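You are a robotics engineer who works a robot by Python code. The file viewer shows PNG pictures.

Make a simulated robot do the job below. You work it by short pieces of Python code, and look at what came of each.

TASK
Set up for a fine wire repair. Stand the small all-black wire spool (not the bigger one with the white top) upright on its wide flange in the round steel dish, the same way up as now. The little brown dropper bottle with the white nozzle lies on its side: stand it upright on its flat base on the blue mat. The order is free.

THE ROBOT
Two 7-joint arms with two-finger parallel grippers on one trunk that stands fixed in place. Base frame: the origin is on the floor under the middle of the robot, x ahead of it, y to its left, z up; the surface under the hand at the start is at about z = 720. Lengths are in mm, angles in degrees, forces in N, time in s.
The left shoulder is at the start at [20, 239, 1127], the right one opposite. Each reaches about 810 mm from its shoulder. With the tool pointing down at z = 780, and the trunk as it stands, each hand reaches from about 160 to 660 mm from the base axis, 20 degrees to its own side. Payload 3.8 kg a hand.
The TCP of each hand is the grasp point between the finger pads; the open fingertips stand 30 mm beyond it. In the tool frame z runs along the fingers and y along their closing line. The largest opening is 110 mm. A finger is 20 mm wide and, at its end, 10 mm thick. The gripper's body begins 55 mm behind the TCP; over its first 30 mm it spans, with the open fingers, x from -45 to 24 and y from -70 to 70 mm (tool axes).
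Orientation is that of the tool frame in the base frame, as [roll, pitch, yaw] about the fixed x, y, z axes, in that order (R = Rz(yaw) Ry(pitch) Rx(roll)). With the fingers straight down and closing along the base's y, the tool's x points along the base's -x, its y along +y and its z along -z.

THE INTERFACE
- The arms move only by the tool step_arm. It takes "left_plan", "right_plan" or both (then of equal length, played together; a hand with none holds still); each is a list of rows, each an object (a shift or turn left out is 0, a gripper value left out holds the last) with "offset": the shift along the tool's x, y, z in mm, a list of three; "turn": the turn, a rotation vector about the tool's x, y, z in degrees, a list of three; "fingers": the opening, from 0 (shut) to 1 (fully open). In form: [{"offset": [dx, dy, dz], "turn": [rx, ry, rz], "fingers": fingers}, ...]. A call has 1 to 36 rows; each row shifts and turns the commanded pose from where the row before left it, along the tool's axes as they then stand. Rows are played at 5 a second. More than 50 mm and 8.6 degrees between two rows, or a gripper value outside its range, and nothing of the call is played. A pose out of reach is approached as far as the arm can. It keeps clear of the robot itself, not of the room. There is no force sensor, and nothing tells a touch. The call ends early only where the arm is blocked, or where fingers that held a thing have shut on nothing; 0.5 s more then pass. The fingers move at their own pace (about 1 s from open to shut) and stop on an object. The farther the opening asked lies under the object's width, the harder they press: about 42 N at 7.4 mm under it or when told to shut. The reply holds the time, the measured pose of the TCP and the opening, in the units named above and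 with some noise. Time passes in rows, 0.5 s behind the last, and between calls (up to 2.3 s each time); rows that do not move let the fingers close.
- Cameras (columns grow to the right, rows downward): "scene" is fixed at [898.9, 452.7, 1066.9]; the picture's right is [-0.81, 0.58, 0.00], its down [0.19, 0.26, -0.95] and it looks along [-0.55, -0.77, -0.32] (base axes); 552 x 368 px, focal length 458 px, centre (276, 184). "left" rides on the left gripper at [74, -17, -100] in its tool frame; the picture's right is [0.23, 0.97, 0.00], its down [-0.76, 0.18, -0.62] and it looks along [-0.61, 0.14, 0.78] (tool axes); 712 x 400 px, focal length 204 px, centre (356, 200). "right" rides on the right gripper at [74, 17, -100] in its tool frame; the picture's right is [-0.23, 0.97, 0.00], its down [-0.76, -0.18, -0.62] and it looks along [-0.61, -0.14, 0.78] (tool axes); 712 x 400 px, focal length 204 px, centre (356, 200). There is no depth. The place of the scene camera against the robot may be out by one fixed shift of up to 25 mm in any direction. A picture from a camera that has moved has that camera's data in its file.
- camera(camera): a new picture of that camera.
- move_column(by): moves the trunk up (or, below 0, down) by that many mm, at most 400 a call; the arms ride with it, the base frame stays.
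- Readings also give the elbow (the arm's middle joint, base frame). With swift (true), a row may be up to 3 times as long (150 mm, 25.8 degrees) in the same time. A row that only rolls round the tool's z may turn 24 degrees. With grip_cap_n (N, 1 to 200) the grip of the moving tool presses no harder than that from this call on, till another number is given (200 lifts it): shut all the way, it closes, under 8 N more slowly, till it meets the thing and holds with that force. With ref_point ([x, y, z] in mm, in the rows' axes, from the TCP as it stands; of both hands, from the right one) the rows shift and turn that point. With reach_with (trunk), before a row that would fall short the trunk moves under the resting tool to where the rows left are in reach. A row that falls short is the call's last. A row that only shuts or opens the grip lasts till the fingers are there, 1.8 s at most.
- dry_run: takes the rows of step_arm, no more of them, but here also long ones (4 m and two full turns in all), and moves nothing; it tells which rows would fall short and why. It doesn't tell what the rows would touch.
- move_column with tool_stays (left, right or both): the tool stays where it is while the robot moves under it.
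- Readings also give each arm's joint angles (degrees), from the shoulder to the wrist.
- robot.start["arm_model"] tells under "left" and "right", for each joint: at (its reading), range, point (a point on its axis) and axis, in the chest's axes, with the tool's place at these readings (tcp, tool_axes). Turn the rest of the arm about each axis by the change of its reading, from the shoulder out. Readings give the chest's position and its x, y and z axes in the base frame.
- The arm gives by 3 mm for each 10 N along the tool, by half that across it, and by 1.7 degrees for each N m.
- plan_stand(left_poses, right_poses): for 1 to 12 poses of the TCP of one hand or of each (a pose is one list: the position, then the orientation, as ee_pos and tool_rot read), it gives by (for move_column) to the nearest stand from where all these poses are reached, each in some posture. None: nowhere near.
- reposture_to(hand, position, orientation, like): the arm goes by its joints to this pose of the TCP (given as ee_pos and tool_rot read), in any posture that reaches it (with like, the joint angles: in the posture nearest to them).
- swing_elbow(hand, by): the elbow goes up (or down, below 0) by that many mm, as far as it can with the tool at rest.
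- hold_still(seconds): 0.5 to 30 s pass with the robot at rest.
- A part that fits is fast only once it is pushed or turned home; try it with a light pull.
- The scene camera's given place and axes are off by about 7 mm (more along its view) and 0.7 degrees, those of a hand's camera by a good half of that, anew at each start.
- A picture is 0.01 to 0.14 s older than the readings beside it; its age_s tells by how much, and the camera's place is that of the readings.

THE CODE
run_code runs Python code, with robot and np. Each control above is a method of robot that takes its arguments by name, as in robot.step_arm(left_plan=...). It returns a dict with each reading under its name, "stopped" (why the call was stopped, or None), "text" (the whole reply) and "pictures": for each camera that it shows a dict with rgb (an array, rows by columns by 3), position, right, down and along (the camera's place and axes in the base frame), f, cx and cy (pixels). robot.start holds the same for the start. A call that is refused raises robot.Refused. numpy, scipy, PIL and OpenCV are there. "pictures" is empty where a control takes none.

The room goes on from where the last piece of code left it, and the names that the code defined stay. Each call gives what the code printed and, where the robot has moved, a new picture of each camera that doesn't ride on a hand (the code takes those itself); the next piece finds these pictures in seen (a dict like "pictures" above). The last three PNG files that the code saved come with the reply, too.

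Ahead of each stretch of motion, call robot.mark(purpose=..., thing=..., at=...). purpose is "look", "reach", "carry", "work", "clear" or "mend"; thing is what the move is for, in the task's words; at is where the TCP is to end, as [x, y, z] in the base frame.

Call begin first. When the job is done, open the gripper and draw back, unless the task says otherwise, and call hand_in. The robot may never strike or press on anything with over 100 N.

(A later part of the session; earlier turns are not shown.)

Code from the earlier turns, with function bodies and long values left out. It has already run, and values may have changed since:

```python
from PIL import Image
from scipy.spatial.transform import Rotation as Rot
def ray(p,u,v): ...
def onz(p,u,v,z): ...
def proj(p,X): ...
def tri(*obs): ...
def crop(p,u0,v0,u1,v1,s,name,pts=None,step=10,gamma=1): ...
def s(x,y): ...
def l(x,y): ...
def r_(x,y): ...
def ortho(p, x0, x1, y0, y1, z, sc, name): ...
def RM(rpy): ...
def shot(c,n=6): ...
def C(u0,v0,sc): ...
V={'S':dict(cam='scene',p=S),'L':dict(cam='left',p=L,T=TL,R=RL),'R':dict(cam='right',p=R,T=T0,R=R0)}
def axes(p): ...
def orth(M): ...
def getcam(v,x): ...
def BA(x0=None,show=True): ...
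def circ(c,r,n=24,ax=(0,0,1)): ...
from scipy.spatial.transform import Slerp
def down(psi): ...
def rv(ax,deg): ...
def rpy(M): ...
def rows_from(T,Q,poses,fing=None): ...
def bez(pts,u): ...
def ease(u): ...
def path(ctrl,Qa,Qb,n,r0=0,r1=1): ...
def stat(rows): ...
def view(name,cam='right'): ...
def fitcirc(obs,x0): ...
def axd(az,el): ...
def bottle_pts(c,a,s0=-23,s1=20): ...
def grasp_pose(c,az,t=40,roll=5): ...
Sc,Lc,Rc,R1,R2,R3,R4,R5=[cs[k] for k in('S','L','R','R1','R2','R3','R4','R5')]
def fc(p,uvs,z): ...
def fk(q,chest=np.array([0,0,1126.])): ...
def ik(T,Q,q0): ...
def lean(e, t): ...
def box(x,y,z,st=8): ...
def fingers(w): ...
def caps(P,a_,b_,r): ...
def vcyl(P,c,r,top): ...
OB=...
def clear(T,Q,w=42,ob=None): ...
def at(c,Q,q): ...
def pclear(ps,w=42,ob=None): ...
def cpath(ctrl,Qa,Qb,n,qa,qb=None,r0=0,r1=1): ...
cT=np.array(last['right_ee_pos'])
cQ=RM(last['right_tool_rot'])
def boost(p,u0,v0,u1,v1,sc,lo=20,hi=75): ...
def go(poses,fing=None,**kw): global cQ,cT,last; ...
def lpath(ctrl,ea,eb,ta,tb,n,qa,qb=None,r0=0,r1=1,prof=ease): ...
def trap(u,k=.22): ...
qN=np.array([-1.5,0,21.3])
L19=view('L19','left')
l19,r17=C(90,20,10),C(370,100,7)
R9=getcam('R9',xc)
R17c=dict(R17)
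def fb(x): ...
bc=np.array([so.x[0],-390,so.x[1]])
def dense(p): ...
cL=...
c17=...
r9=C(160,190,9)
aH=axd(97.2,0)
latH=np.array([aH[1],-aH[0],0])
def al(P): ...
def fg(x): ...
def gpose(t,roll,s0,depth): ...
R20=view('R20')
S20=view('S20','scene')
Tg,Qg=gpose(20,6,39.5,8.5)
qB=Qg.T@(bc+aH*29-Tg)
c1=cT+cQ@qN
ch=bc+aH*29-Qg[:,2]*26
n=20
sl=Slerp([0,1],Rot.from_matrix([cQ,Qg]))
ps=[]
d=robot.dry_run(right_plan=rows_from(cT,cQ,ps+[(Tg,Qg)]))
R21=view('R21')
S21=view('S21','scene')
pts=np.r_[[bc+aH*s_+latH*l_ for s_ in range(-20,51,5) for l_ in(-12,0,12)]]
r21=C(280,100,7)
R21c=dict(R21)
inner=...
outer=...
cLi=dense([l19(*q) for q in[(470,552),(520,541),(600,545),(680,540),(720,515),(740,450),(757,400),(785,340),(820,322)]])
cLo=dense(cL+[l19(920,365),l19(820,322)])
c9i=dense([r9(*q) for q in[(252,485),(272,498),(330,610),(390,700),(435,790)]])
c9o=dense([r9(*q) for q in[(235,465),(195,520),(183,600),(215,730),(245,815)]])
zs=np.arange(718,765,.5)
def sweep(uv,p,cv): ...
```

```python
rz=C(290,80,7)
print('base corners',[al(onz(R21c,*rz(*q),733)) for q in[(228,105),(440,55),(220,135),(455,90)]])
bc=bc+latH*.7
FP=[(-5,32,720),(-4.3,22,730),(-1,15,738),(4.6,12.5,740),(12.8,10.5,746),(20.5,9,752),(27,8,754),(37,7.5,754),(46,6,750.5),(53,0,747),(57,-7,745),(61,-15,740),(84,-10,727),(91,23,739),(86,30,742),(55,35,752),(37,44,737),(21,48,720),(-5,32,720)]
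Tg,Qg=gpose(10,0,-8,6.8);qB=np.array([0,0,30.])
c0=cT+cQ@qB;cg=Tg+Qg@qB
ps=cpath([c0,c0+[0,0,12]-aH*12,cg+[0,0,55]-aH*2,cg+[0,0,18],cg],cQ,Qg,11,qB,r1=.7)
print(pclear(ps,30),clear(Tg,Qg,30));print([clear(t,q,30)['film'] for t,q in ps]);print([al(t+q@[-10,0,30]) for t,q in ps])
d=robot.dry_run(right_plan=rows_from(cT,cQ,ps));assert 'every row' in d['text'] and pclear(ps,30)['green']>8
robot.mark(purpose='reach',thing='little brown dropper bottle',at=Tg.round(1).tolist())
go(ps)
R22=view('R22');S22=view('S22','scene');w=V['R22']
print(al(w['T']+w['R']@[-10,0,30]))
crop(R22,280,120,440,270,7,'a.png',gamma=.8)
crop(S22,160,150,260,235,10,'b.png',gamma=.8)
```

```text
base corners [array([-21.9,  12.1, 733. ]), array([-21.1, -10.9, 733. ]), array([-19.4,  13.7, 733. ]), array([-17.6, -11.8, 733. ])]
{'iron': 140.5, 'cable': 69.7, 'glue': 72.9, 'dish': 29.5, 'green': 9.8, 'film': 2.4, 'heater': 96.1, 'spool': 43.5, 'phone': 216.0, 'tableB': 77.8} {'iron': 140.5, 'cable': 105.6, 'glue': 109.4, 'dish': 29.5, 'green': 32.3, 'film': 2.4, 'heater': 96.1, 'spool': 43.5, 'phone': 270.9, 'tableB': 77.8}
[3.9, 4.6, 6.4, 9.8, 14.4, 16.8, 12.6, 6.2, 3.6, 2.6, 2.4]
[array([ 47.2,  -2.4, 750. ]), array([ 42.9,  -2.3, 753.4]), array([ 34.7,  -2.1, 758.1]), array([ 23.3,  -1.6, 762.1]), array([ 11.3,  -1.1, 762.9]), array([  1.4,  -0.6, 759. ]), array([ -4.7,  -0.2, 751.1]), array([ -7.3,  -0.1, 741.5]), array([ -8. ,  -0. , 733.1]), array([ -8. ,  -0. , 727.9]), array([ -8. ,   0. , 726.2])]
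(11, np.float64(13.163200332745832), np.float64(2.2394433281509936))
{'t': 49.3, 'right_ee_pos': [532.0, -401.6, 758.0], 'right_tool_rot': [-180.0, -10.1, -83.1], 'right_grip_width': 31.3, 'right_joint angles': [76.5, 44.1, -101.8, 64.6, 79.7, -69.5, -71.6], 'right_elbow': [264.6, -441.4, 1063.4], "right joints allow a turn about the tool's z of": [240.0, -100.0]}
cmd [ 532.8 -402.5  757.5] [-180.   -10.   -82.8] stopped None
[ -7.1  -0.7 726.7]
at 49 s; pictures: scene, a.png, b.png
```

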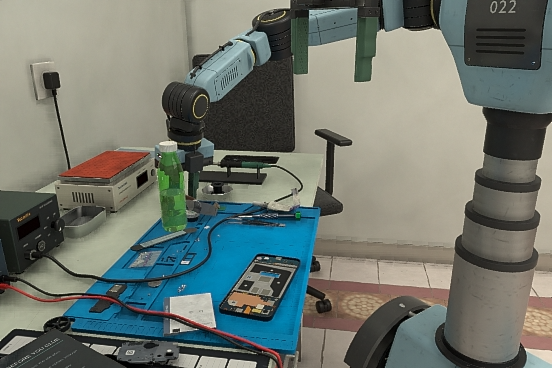

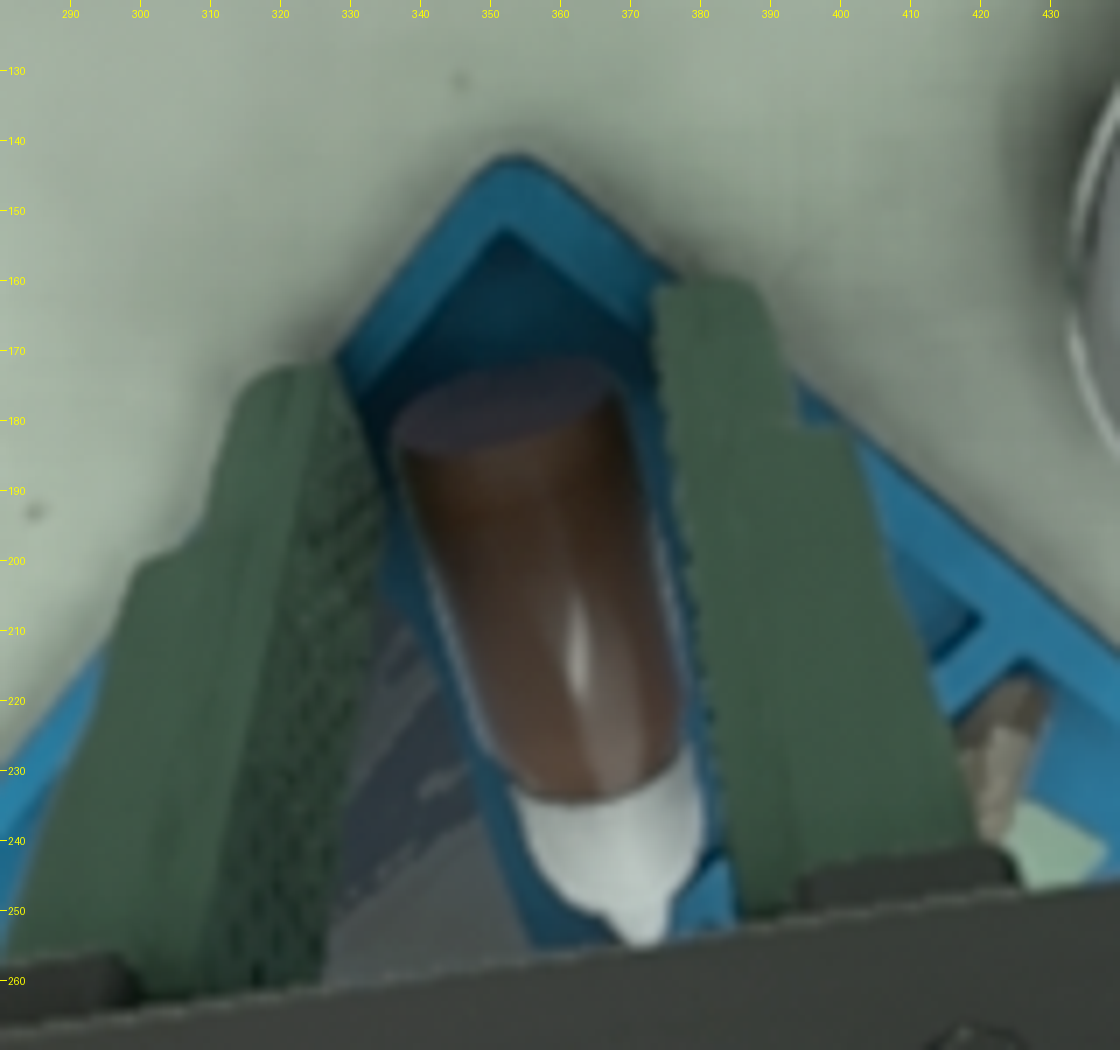

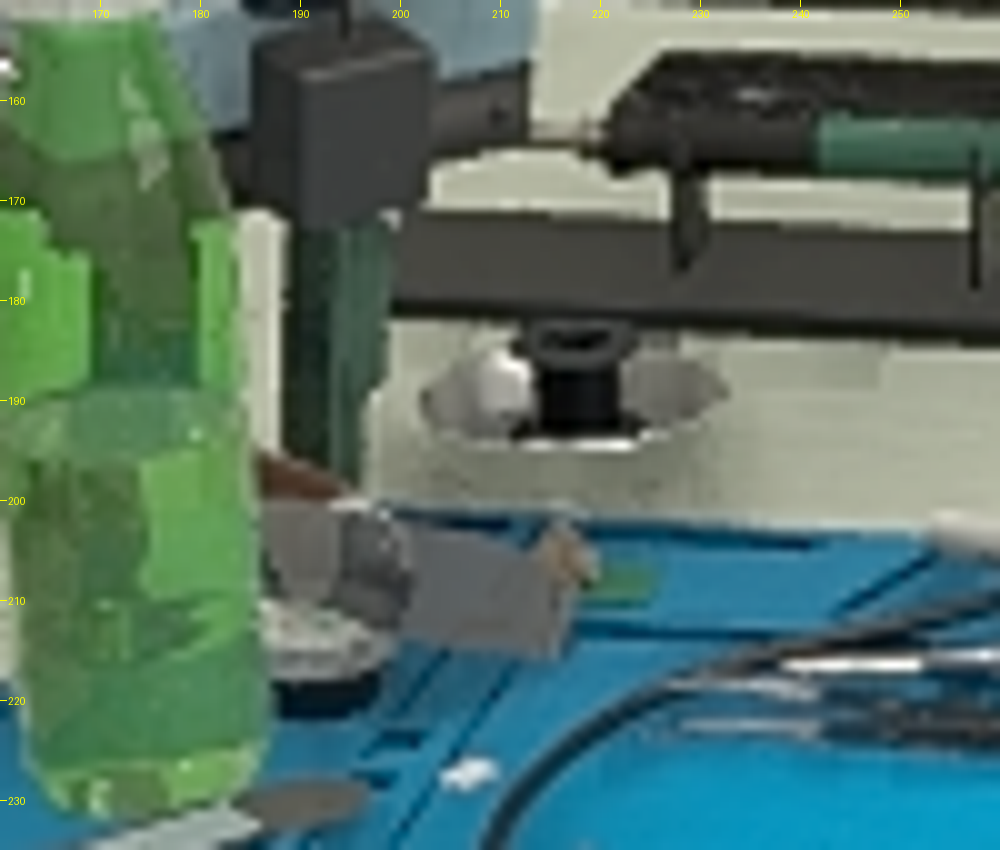

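```python
go([(cT,cQ)],[0],grip_cap_n=13)
R23=view('R23');print(al(V['R23']['T']+V['R23']['R']@[-10,0,30]))
assert 22<last['right_grip_width']<26
Tgr,Qgr=cT.copy(),cQ.copy()
robot.mark(purpose='carry',thing='little brown dropper bottle',at=[496,-196,758])
tg=cT+[0,0,22]-aH*7-latH*12
go(path([cT,cT+[0,0,12],tg],cQ,cQ,5))
R24=view('R24');S24=view('S24','scene')
crop(R23,280,120,440,270,5,'c.png',gamma=.8)
crop(R24,280,120,440,270,5,'a.png',gamma=.8)
crop(S24,160,150,260,235,10,'b.png',gamma=.8)
```

```text
(1, np.float64(0.0), np.float64(0.0))
{'t': 50.3, 'right_ee_pos': [532.1, -401.6, 757.9], 'right_tool_rot': [-180.0, -10.1, -83.1], 'right_grip_width': 23.6, 'right_joint angles': [76.4, 44.1, -101.8, 64.6, 79.7, -69.5, -71.6], 'right_elbow': [264.6, -441.4, 1063.4], "right joints allow a turn about the tool's z of": [240.0, -100.0]}
cmd [ 532.8 -402.5  757.5] [-180.   -10.   -82.8] stopped None
[ -7.1  -0.6 726.6]
(5, np.float64(7.701347544423638), np.float64(0.0))
{'t': 51.7, 'right_ee_pos': [522.0, -411.9, 779.6], 'right_tool_rot': [-180.0, -10.1, -83.1], 'right_grip_width': 23.5, 'right_joint angles': [78.6, 48.1, -101.3, 70.3, 79.1, -71.9, -70.5], 'right_elbow': [249.8, -458.6, 1074.3], "right joints allow a turn about the tool's z of": [240.0, -100.0]}
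cmd [ 521.8 -410.9  779.5] [-180.   -10.   -82.8] stopped None
at 52 s; pictures: scene, c.png, a.png, b.png
```

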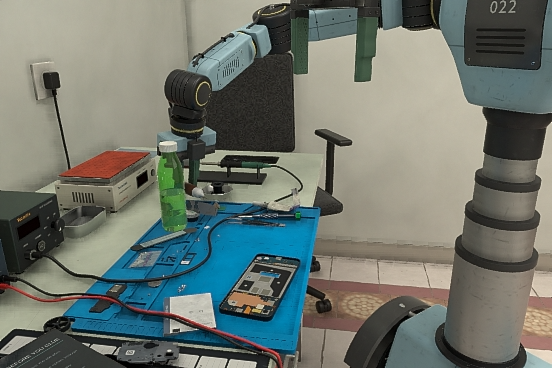

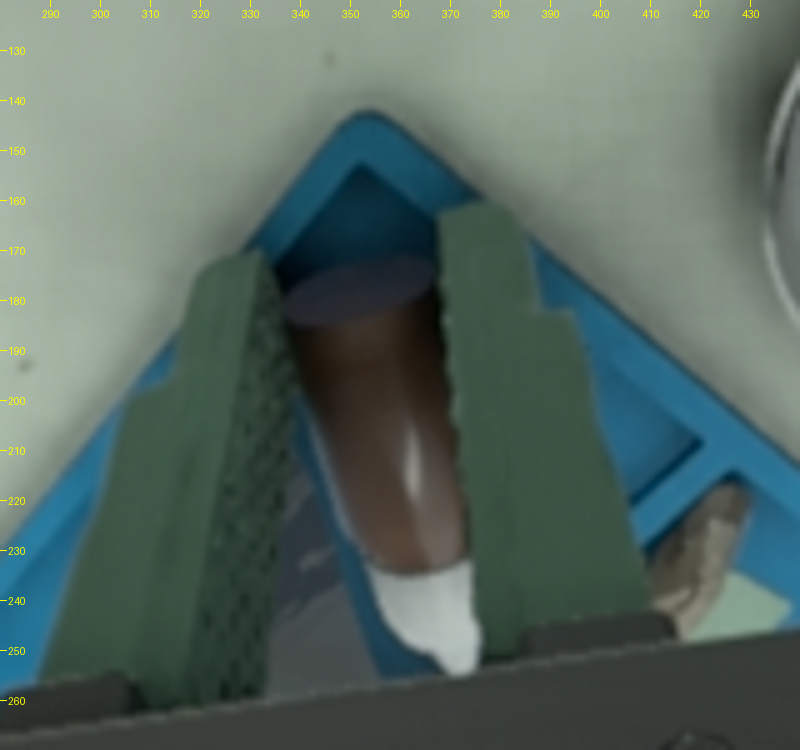

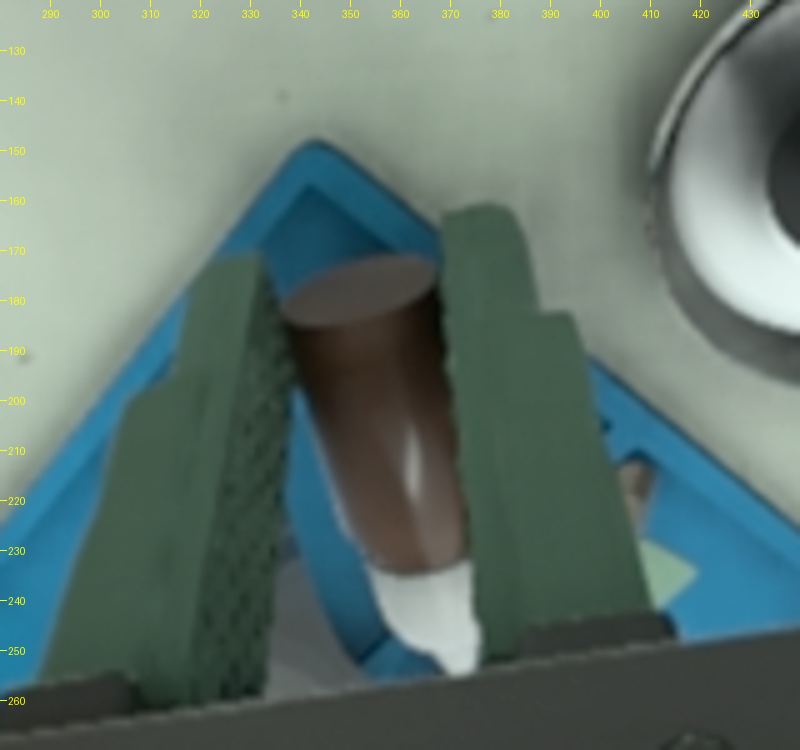

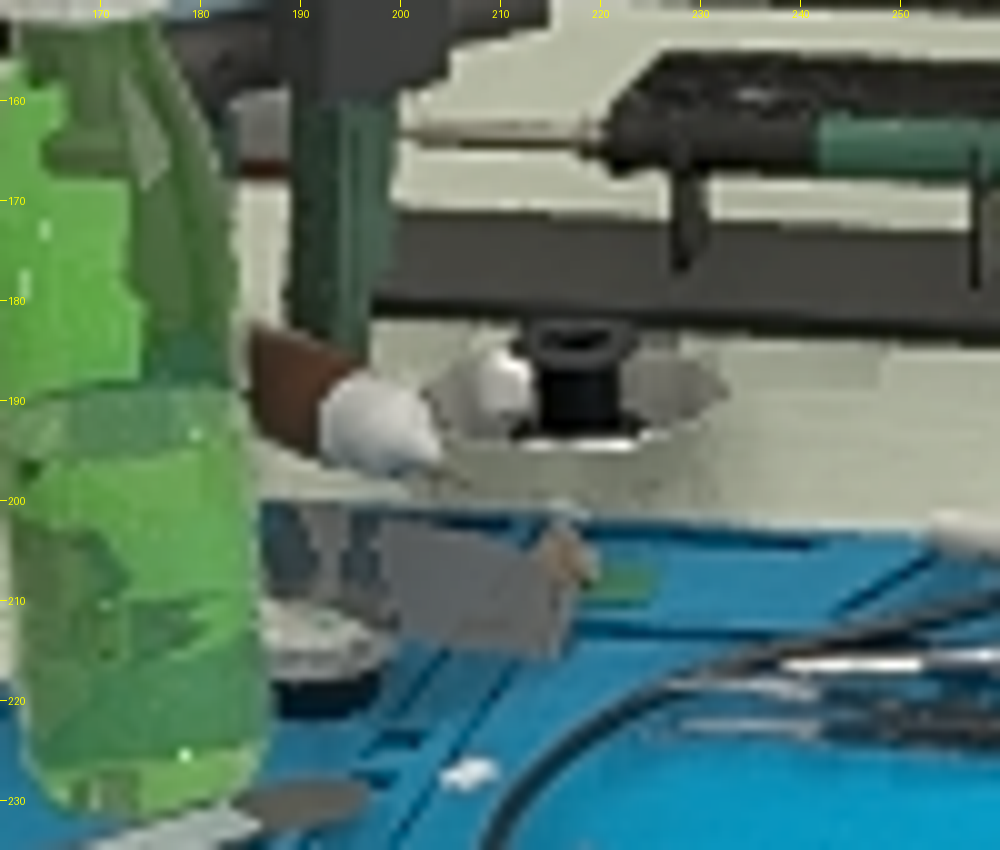

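```python
q0B=Qgr.T@(bc-Tgr);AZ=82;B2=np.array([499,-182,733.4]);Ql=lean(AZ,10)
c0=cT+cQ@q0B
ps=cpath([c0,c0+[-35,0,45],B2+[-20,-25,75],B2+[0,0,22],B2],cQ,Ql,15,q0B,r1=.8)
aT=Qgr.T@aH;BP=np.concatenate([circ(q0B+aT*s_,r_,12,aT+1e-3) for s_,r_ in((-21,12),(0,12),(16,12),(36,10.5),(50,3))])
print(pclear(ps,24),[round(OB['film'](t+BP@q.T).min()) for t,q in ps],[round((t+BP@q.T)[:,2].min()) for t,q in ps])
a2=axd(AZ,0);Qr=lean(AZ,38);Tr=B2+a2*7+[0,0,-9.5]-Qr@[-10,0,30];qR=Qr.T@(B2-Tr)
Qp=lean(-8,-52);PB=np.array([498,-165,721.6]);Tp=at(PB+[0,0,21],Qp,qR)
print(clear(Tr,Qr,32),clear(Tp,Qp,36))
d=robot.dry_run(right_plan=rows_from(cT,cQ,ps+[(Tr,Qr),(Tr+[0,0,25],Qr),(Tp+[0,0,15],Qp),(Tp,Qp)]));print(d['text']);assert 'every row' in d['text'] and min(pclear(ps,24).values())>8
robot.mark(purpose='carry',thing='little brown dropper bottle',at=ps[-1][0].round(1).tolist())
go(ps)
R25=view('R25');S25=view('S25','scene')
crop(R25,280,120,440,270,5,'a.png',gamma=.8)
crop(S25,160,160,320,270,7,'b.png',gamma=.8)
```

```text
{'iron': 136.3, 'cable': 47.6, 'glue': 48.6, 'dish': 25.4, 'green': 33.1, 'film': 18.7, 'heater': 107.6, 'spool': 34.6, 'phone': 96.4, 'tableB': 78.2} [10, 15, 23, 27, 34, 38, 50, 62, 75, 86, 93, 96, 97, 98, 98] [745, 751, 759, 767, 774, 777, 775, 770, 761, 751, 741, 732, 726, 723, 721]
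{'iron': 293.4, 'cable': 54.6, 'glue': 68.9, 'dish': 198.5, 'green': 109.5, 'film': 103.3, 'heater': 295.2, 'spool': 218.0, 'phone': 41.7, 'tableB': 43.3} {'iron': 238.0, 'cable': 75.2, 'glue': 12.9, 'dish': 184.5, 'green': 122.0, 'film': 109.4, 'heater': 304.8, 'spool': 201.0, 'phone': 58.2, 'tableB': 17.9}
every row is in reach
(15, np.float64(35.189246951306025), np.float64(1.8824022019749127))
{'t': 55.0, 'right_ee_pos': [496.9, -195.0, 758.5], 'right_tool_rot': [180.0, -9.8, -97.8], 'right_grip_width': 23.5, 'right_joint angles': [76.5, 28.0, -101.7, 77.8, 76.6, -78.7, -28.4], 'right_elbow': [307.9, -366.6, 1051.1], "right joints allow a turn about the tool's z of": [260.0, -140.0]}
cmd [ 497.2 -194.5  757.9] [-180.  -10.  -98.] stopped None
at 55 s; pictures: scene, a.png, b.png
```

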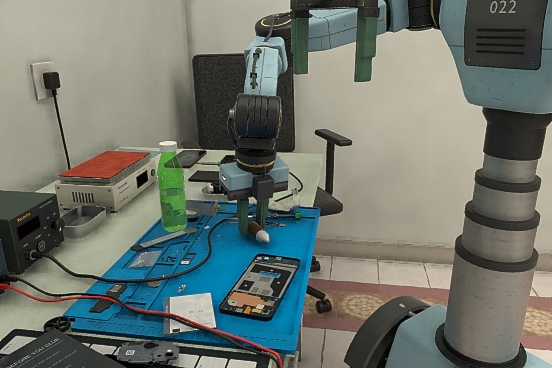

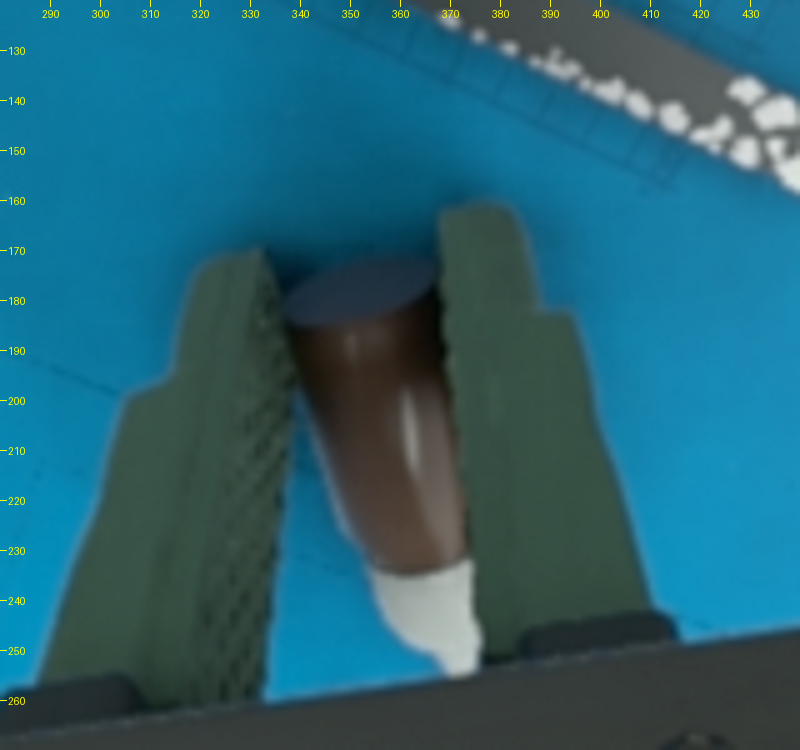

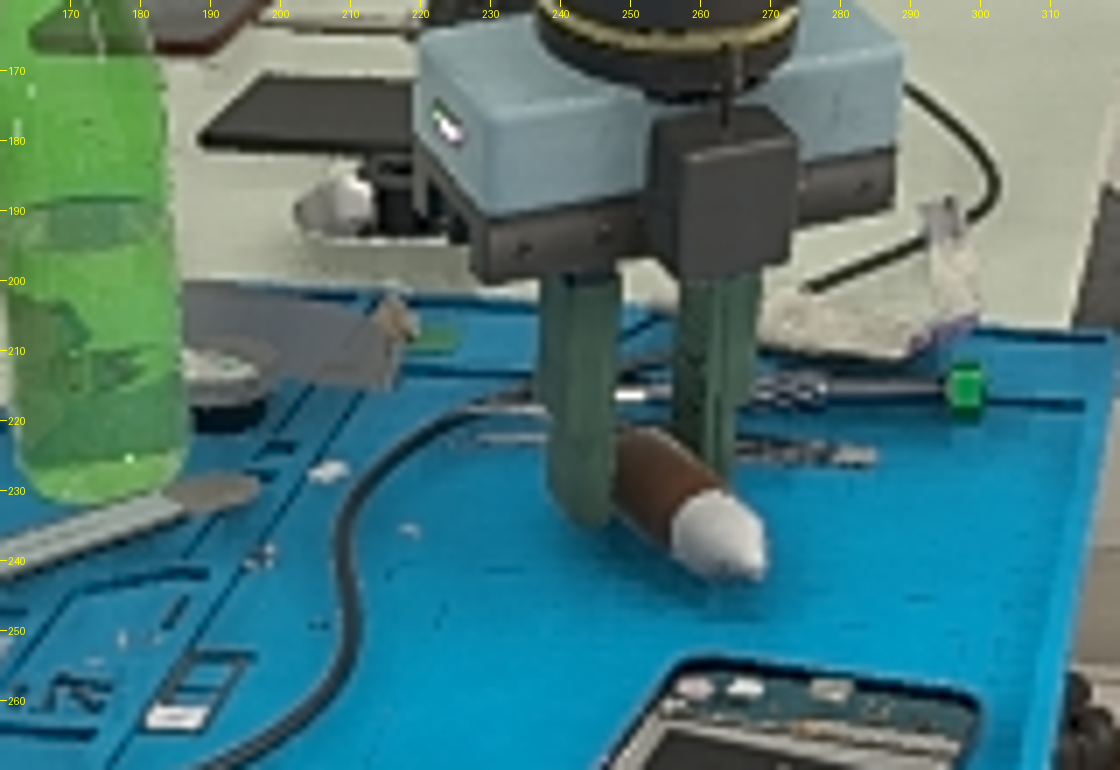

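```python
Qr=lean(AZ,38);kq=np.array([-10,0,30.]);k1=B2+a2*8+[0,0,-9.3];Tr=k1-Qr@kq
robot.mark(purpose='reach',thing='little brown dropper bottle',at=Tr.round(1).tolist())
ps=[(cT,cQ)]+cpath([cT+cQ@kq,k1],cQ,Qr,6,kq)
go(ps,[31/110]*7)
R26=view('R26');S26=view('S26','scene');w=V['R26'];l2_=np.array([a2[1],-a2[0],0])
pts=np.r_[[B2+a2*s_+l2_*l_ for s_ in range(-21,51,7) for l_ in(-12,0,12)]]
crop(R26,280,120,440,270,7,'a.png',proj(R26,pts),gamma=.8)
crop(S26,160,160,320,270,7,'b.png',gamma=.8)
```

```text
(7, np.float64(7.6166662654996244), np.float64(6.7407))
{'t': 57.1, 'right_ee_pos': [501.3, -164.1, 754.2], 'right_tool_rot': [-179.9, -38.0, -98.1], 'right_grip_width': 30.7, 'right_joint angles': [75.2, 5.2, -110.4, 54.6, 71.9, -97.7, -26.8], 'right_elbow': [328.9, -242.6, 1034.9], "right joints allow a turn about the tool's z of": [200.0, -140.0]}
cmd [ 501.6 -163.6  753.9] [-180.  -38.  -98.] stopped None
at 57 s; pictures: scene, a.png, b.png
```

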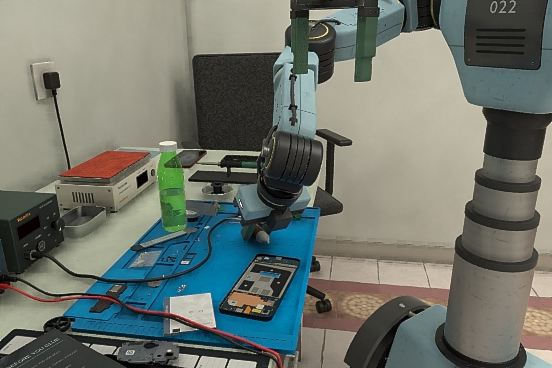

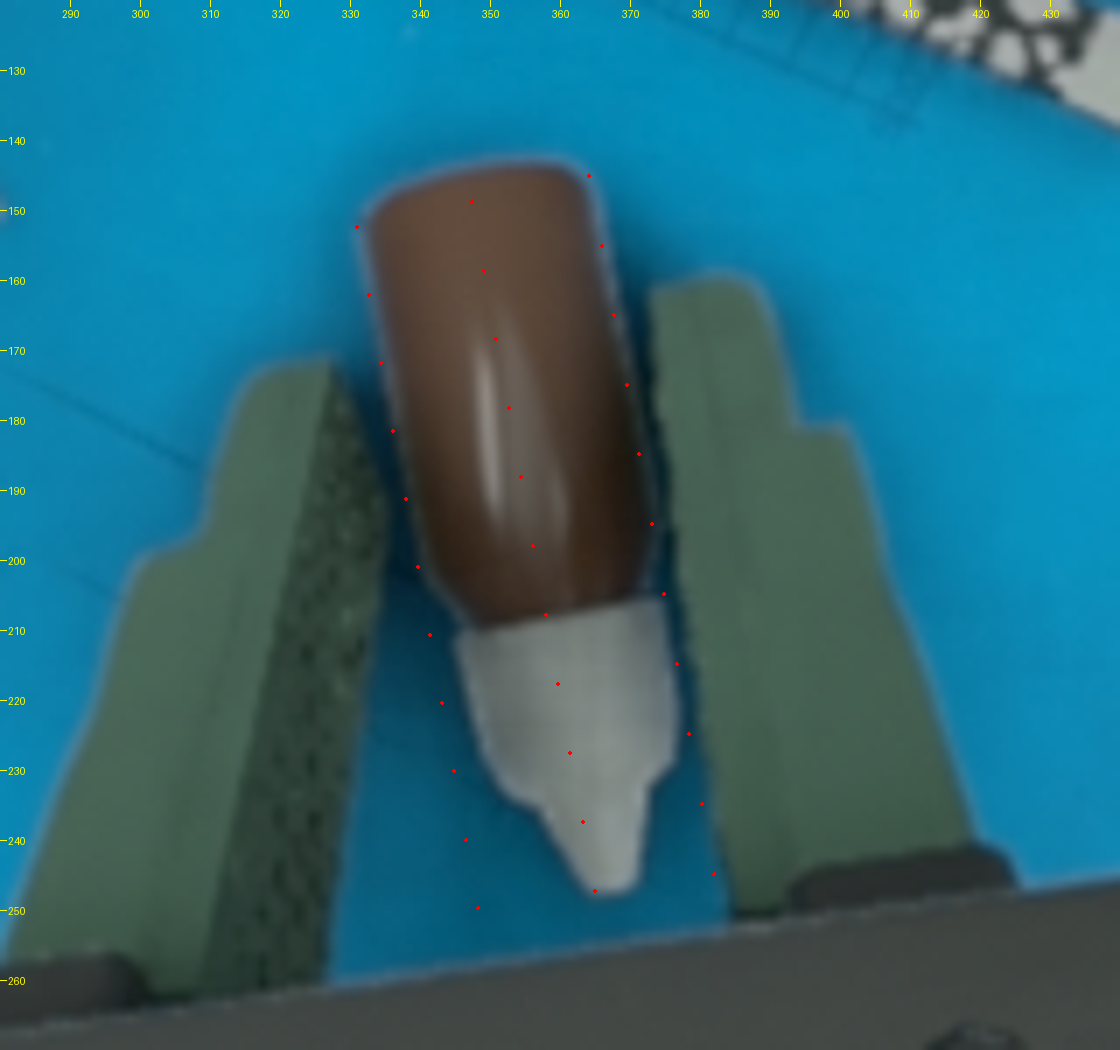

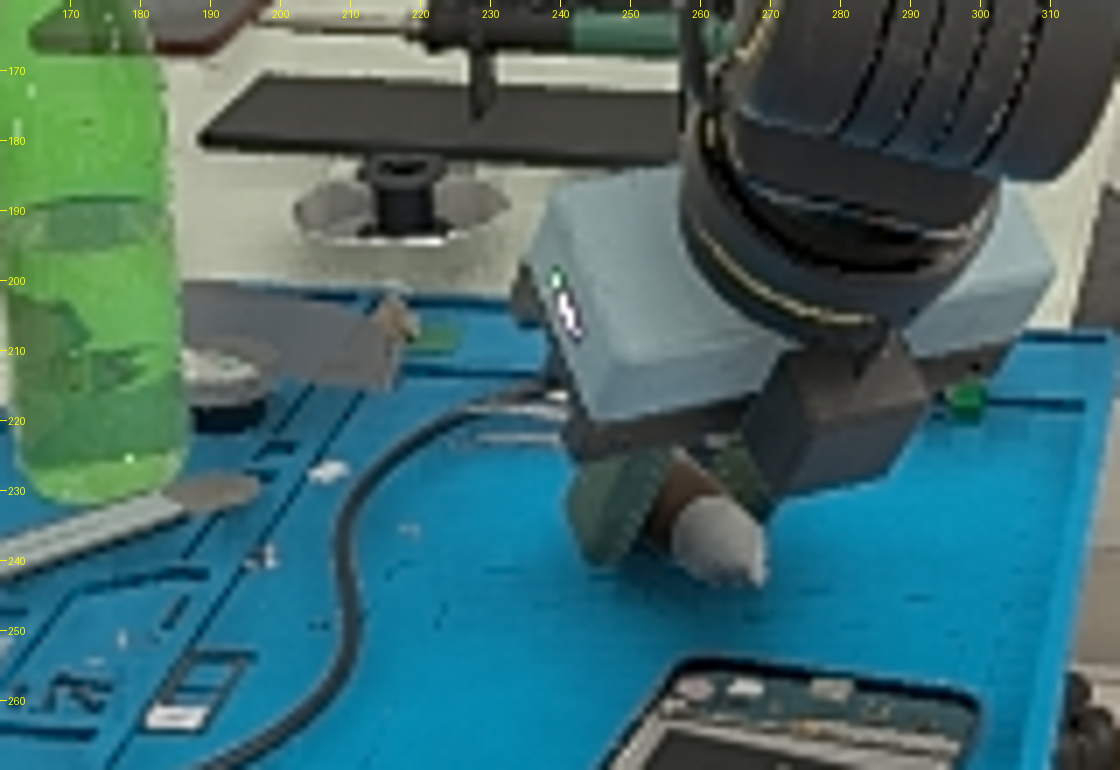

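```python
qR=w['R'].T@(B2-w['T']);aT=cQ.T@a2;PB=np.array([497,-152,721.6]);HB=22.3
c0=cT+cQ@qR;ch=PB+[0,0,HB+8]
ps=lpath([c0,c0+[0,0,42],ch+[0,0,16],ch],AZ,-8,38,-52,20,qR,r0=.03,prof=lambda u:trap(u,.18))
BP=np.concatenate([circ(qR+aT*s_,r_,12,aT+1e-3) for s_,r_ in((-22.3,12),(16,12),(50,3))])
print(pclear(ps,24),stat(rows_from(cT,cQ,ps)),[round((t+BP@q.T)[:,2].min(),1) for t,q in ps])
d=robot.dry_run(right_plan=rows_from(cT,cQ,ps));print(d['text']);assert 'every row' in d['text'] and min(pclear(ps,24).values())>12 and stat(rows_from(cT,cQ,ps))[2]<8.6
go([(cT,cQ)],[0],grip_cap_n=13)
R27=view('R27');assert 22<last['right_grip_width']<26
robot.mark(purpose='carry',thing='little brown dropper bottle',at=(ps[-1][0]-[0,0,8]).round(1).tolist())
go(ps)
R28=view('R28');S28=view('S28','scene');w=V['R28'];print('base',w['T']+w['R']@(qR-aT*HB),w['R']@aT*100)
crop(R27,280,120,440,270,5,'c.png',gamma=.8)
crop(R28,280,120,440,270,5,'a.png',gamma=.8)
crop(S28,220,170,330,260,10,'b.png',proj(S28,np.r_[circ(PB,12),circ(PB+[0,0,8],12),[PB+[0,0,79.5]]]),gamma=.8)
```

```text
{'iron': 235.9, 'cable': 58.8, 'glue': 24.9, 'dish': 184.9, 'green': 86.8, 'film': 103.7, 'heater': 279.7, 'spool': 196.8, 'phone': 42.4, 'tableB': 27.7} (20, np.float64(6.214813754248795), np.float64(7.999341351636396)) [np.float64(722.0), np.float64(723.9), np.float64(726.4), np.float64(729.2), np.float64(732.0), np.float64(734.7), np.float64(737.1), np.float64(738.9), np.float64(740.0), np.float64(740.2), np.float64(739.7), np.float64(738.6), np.float64(737.1), np.float64(735.4), np.float64(733.7), np.float64(732.2), np.float64(731.1), np.float64(730.3), np.float64(729.8), np.float64(729.6)]
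every row is in reach
(1, np.float64(0.0), np.float64(0.0))
{'t': 58.1, 'right_ee_pos': [501.1, -164.3, 754.6], 'right_tool_rot': [-179.9, -38.0, -98.1], 'right_grip_width': 23.7, 'right_joint angles': [75.2, 5.3, -110.4, 54.8, 71.9, -97.7, -26.7], 'right_elbow': [329.4, -240.8, 1035.0], "right joints allow a turn about the tool's z of": [200.0, -140.0]}
cmd [ 501.6 -163.6  753.9] [-180.  -38.  -98.] stopped None
(20, np.float64(6.214813754248795), np.float64(7.999341351636396))
{'t': 62.4, 'right_ee_pos': [476.9, -150.2, 770.3], 'right_tool_rot': [180.0, 52.0, 172.0], 'right_grip_width': 23.7, 'right_joint angles': [52.6, 36.2, -90.5, 109.6, 0.8, -79.7, 95.1], 'right_elbow': [238.8, -409.0, 957.6], "right joints allow a turn about the tool's z of": [160.0, -310.0]}
cmd [ 476.4 -148.9  769.9] [-180.   52.  172.] stopped None
base [ 497.5 -153.3  730. ] [ -0.  -0. 100.]
at 62 s; pictures: scene, c.png, a.png, b.png
```

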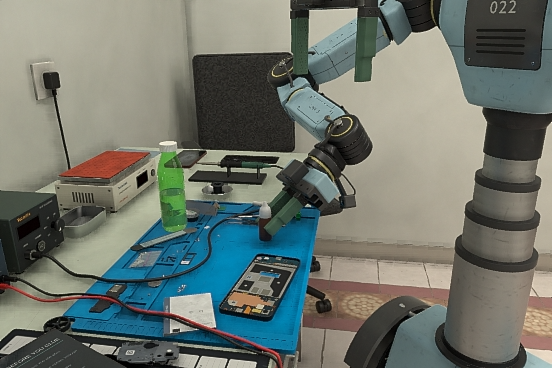

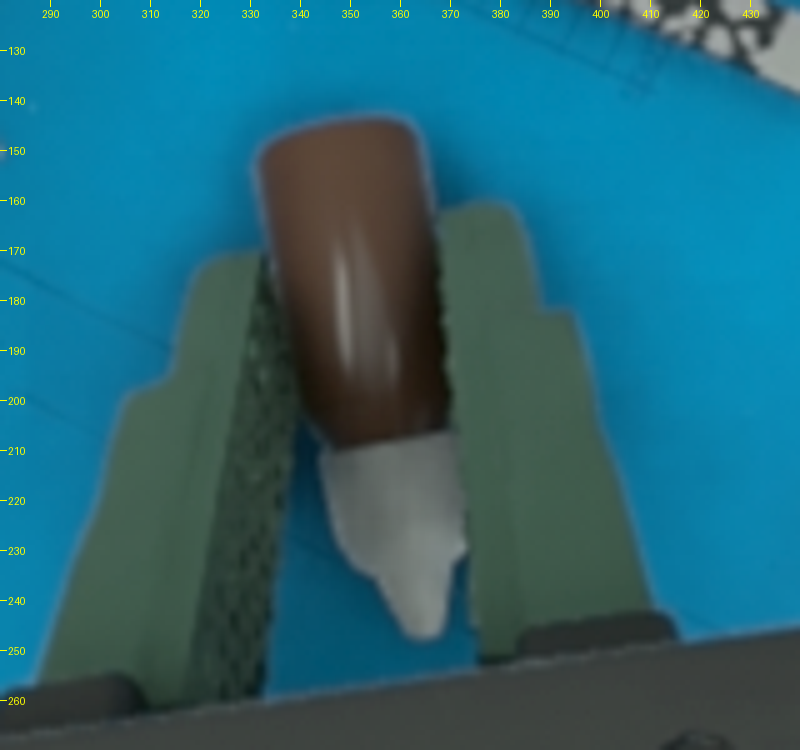

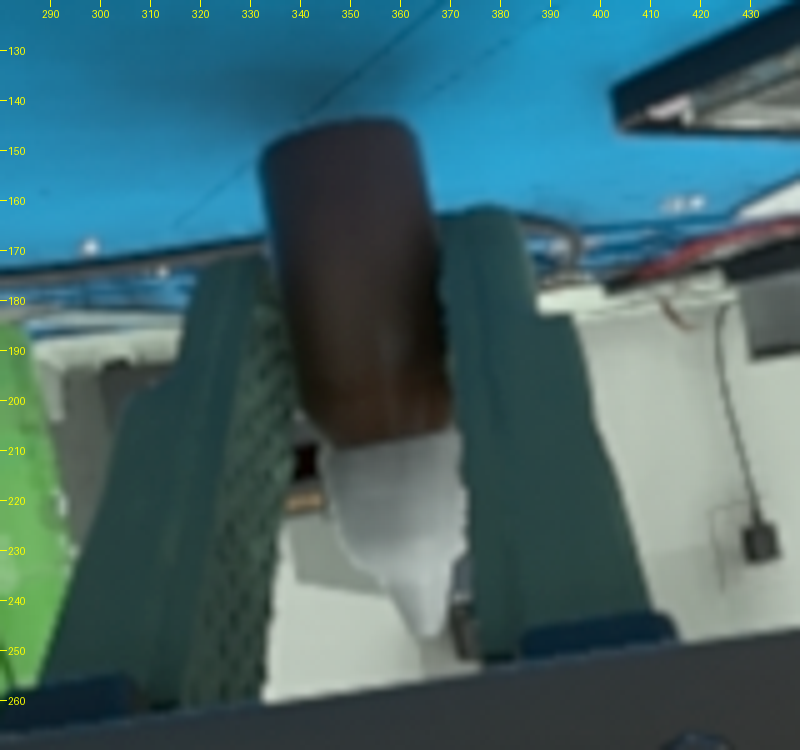

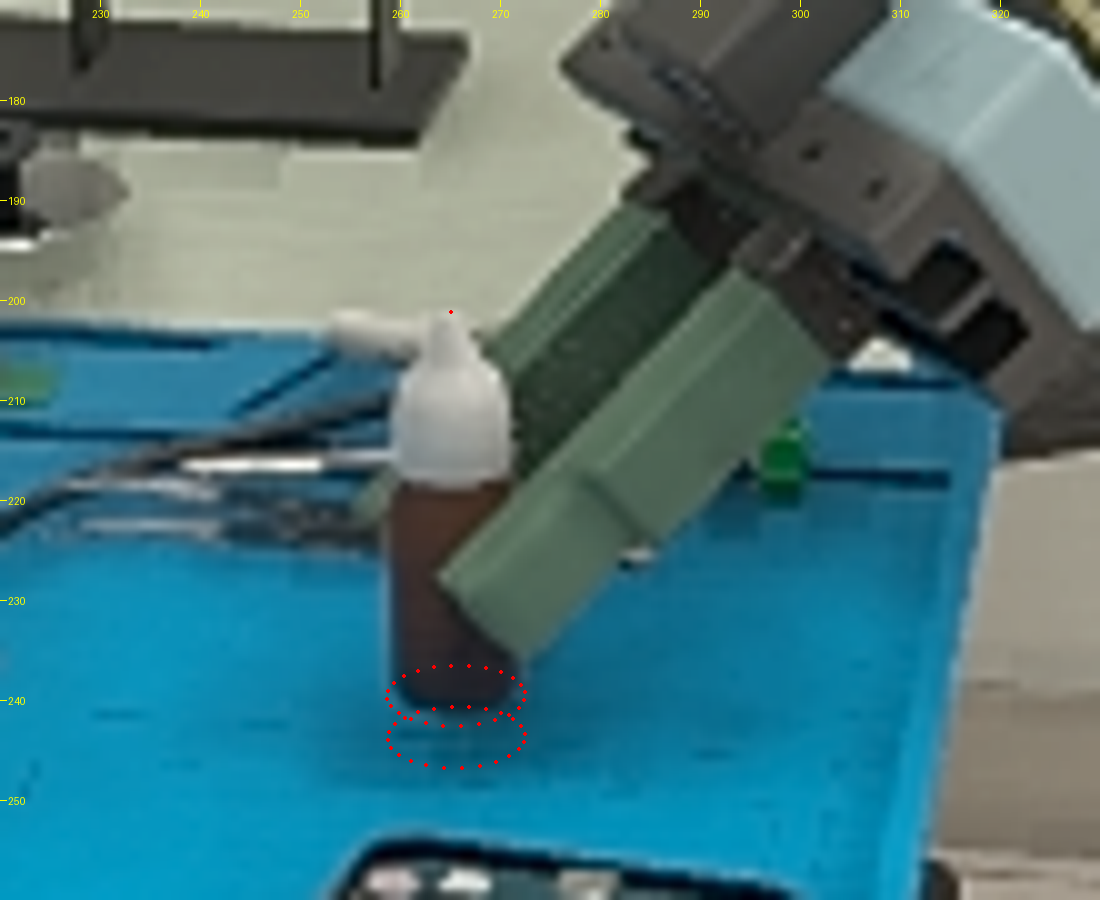

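```python
go(path([cT,cT+[0,0,-8.8]],cQ,cQ,4))
R29=view('R29');S29=view('S29','scene');w=V['R29'];print('base',w['T']+w['R']@(qR-aT*HB))
crop(R29,280,120,440,270,5,'a.png',gamma=.8)
crop(S29,220,170,330,260,10,'b.png',gamma=.8)
```

```text
(4, np.float64(3.0249793387724155), np.float64(0.0))
{'t': 63.4, 'right_ee_pos': [474.8, -150.0, 761.6], 'right_tool_rot': [-179.8, 52.0, 172.2], 'right_grip_width': 23.7, 'right_joint angles': [51.8, 35.9, -90.7, 108.6, -0.3, -79.1, 95.6], 'right_elbow': [237.9, -404.1, 956.0], "right joints allow a turn about the tool's z of": [160.0, -310.0]}
cmd [ 476.4 -148.9  761.1] [-180.   52.  172.] stopped None
base [ 495.4 -153.2  721.3]
at 63 s; pictures: scene, a.png, b.png
```

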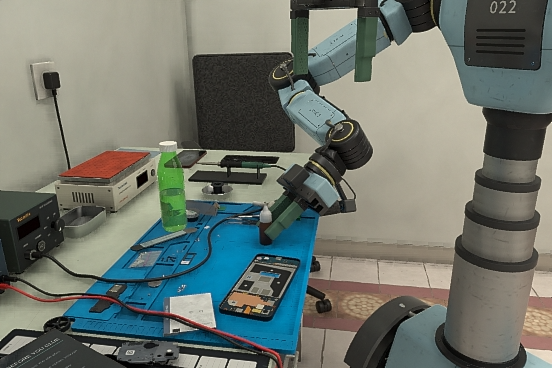

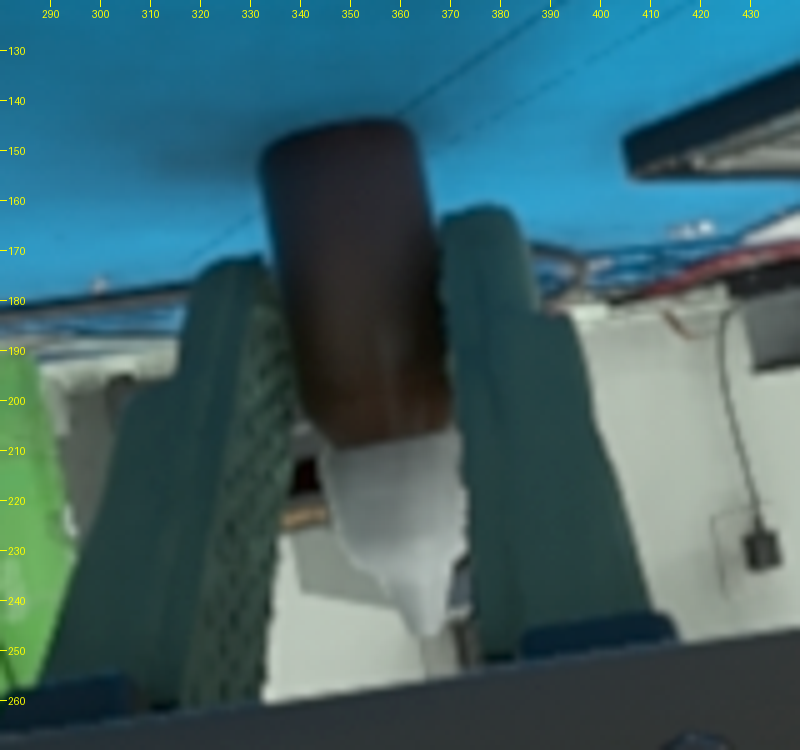

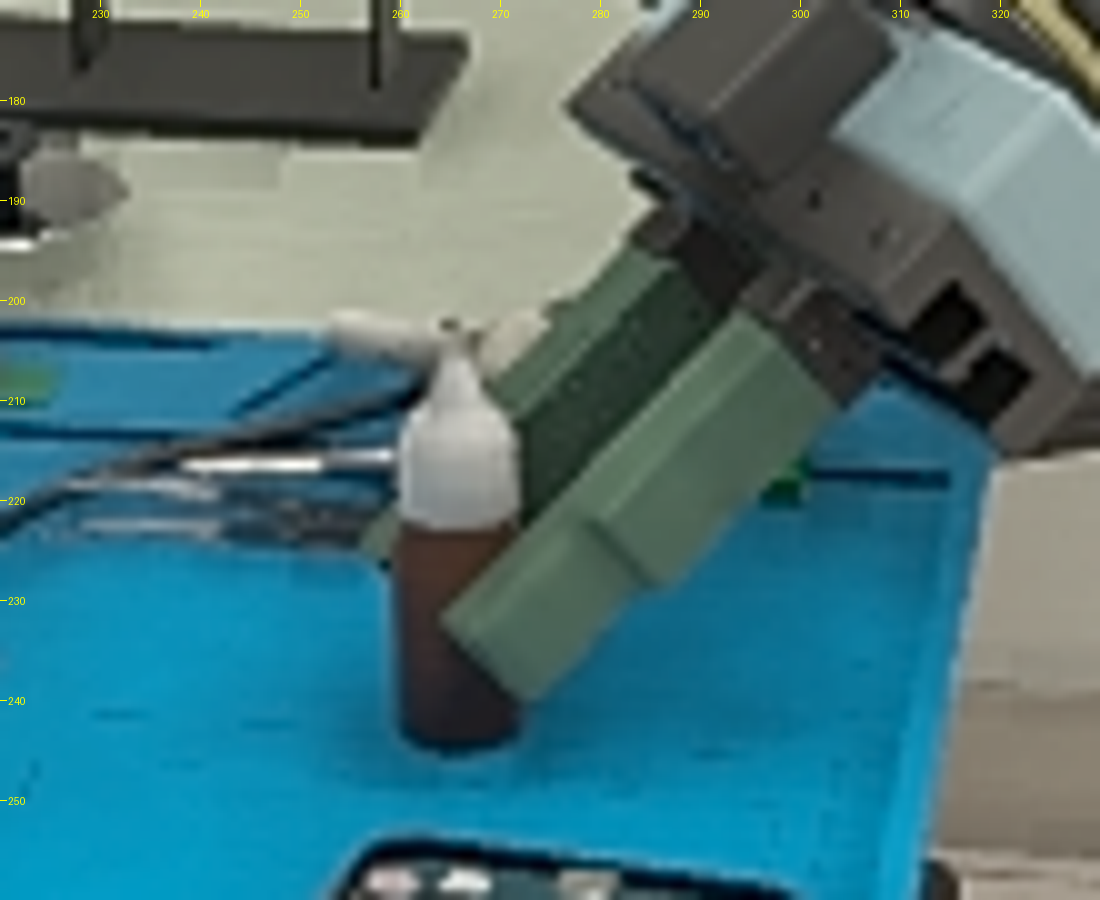

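```python
tg=cT-cQ[:,2]*110+[0,0,45]
ps=[(cT,cQ),(cT,cQ)]+path([cT,cT-cQ[:,2]*60,tg],cQ,cQ,8)
d=robot.dry_run(right_plan=rows_from(cT,cQ,ps));print(d['text'],pclear(ps,60));assert 'every row' in d['text'] and min(pclear(ps,60).values())>10
robot.mark(purpose='clear',thing='little brown dropper bottle',at=tg.round(1).tolist())
go(ps,[34/110,46/110]+[56/110]*8)
R30=view('R30');S30=view('S30','scene');L30=view('L30','left')
crop(S30,150,150,330,270,7,'a.png',gamma=.8)
A_=np.hstack([V['L']['p']['rgb'][0:130,60:300],L30['rgb'][0:130,60:300]]);Image.fromarray(A_).resize((480*3,130*3),Image.BICUBIC).save('b.png')
crop(R30,0,0,712,330,2,'c.png',step=20,gamma=.8)
```

```text
every row is in reach {'iron': 249.4, 'cable': 78.7, 'glue': 20.0, 'dish': 191.8, 'green': 125.1, 'film': 111.9, 'heater': 307.7, 'spool': 210.6, 'phone': 38.4, 'tableB': 18.9}
(10, np.float64(27.001945800256692), np.float64(0.0))
{'t': 66.3, 'right_ee_pos': [390.6, -137.5, 873.2], 'right_tool_rot': [-179.7, 51.8, 172.0], 'right_grip_width': 55.6, 'right_joint angles': [56.0, 38.1, -87.2, 135.8, 6.0, -104.3, 93.5], 'right_elbow': [245.6, -410.4, 977.4], "right joints allow a turn about the tool's z of": [160.0, -320.0]}
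cmd [ 390.6 -136.8  873.9] [-180.   52.  172.] stopped None
at 66 s; pictures: scene, a.png, b.png, c.png
```

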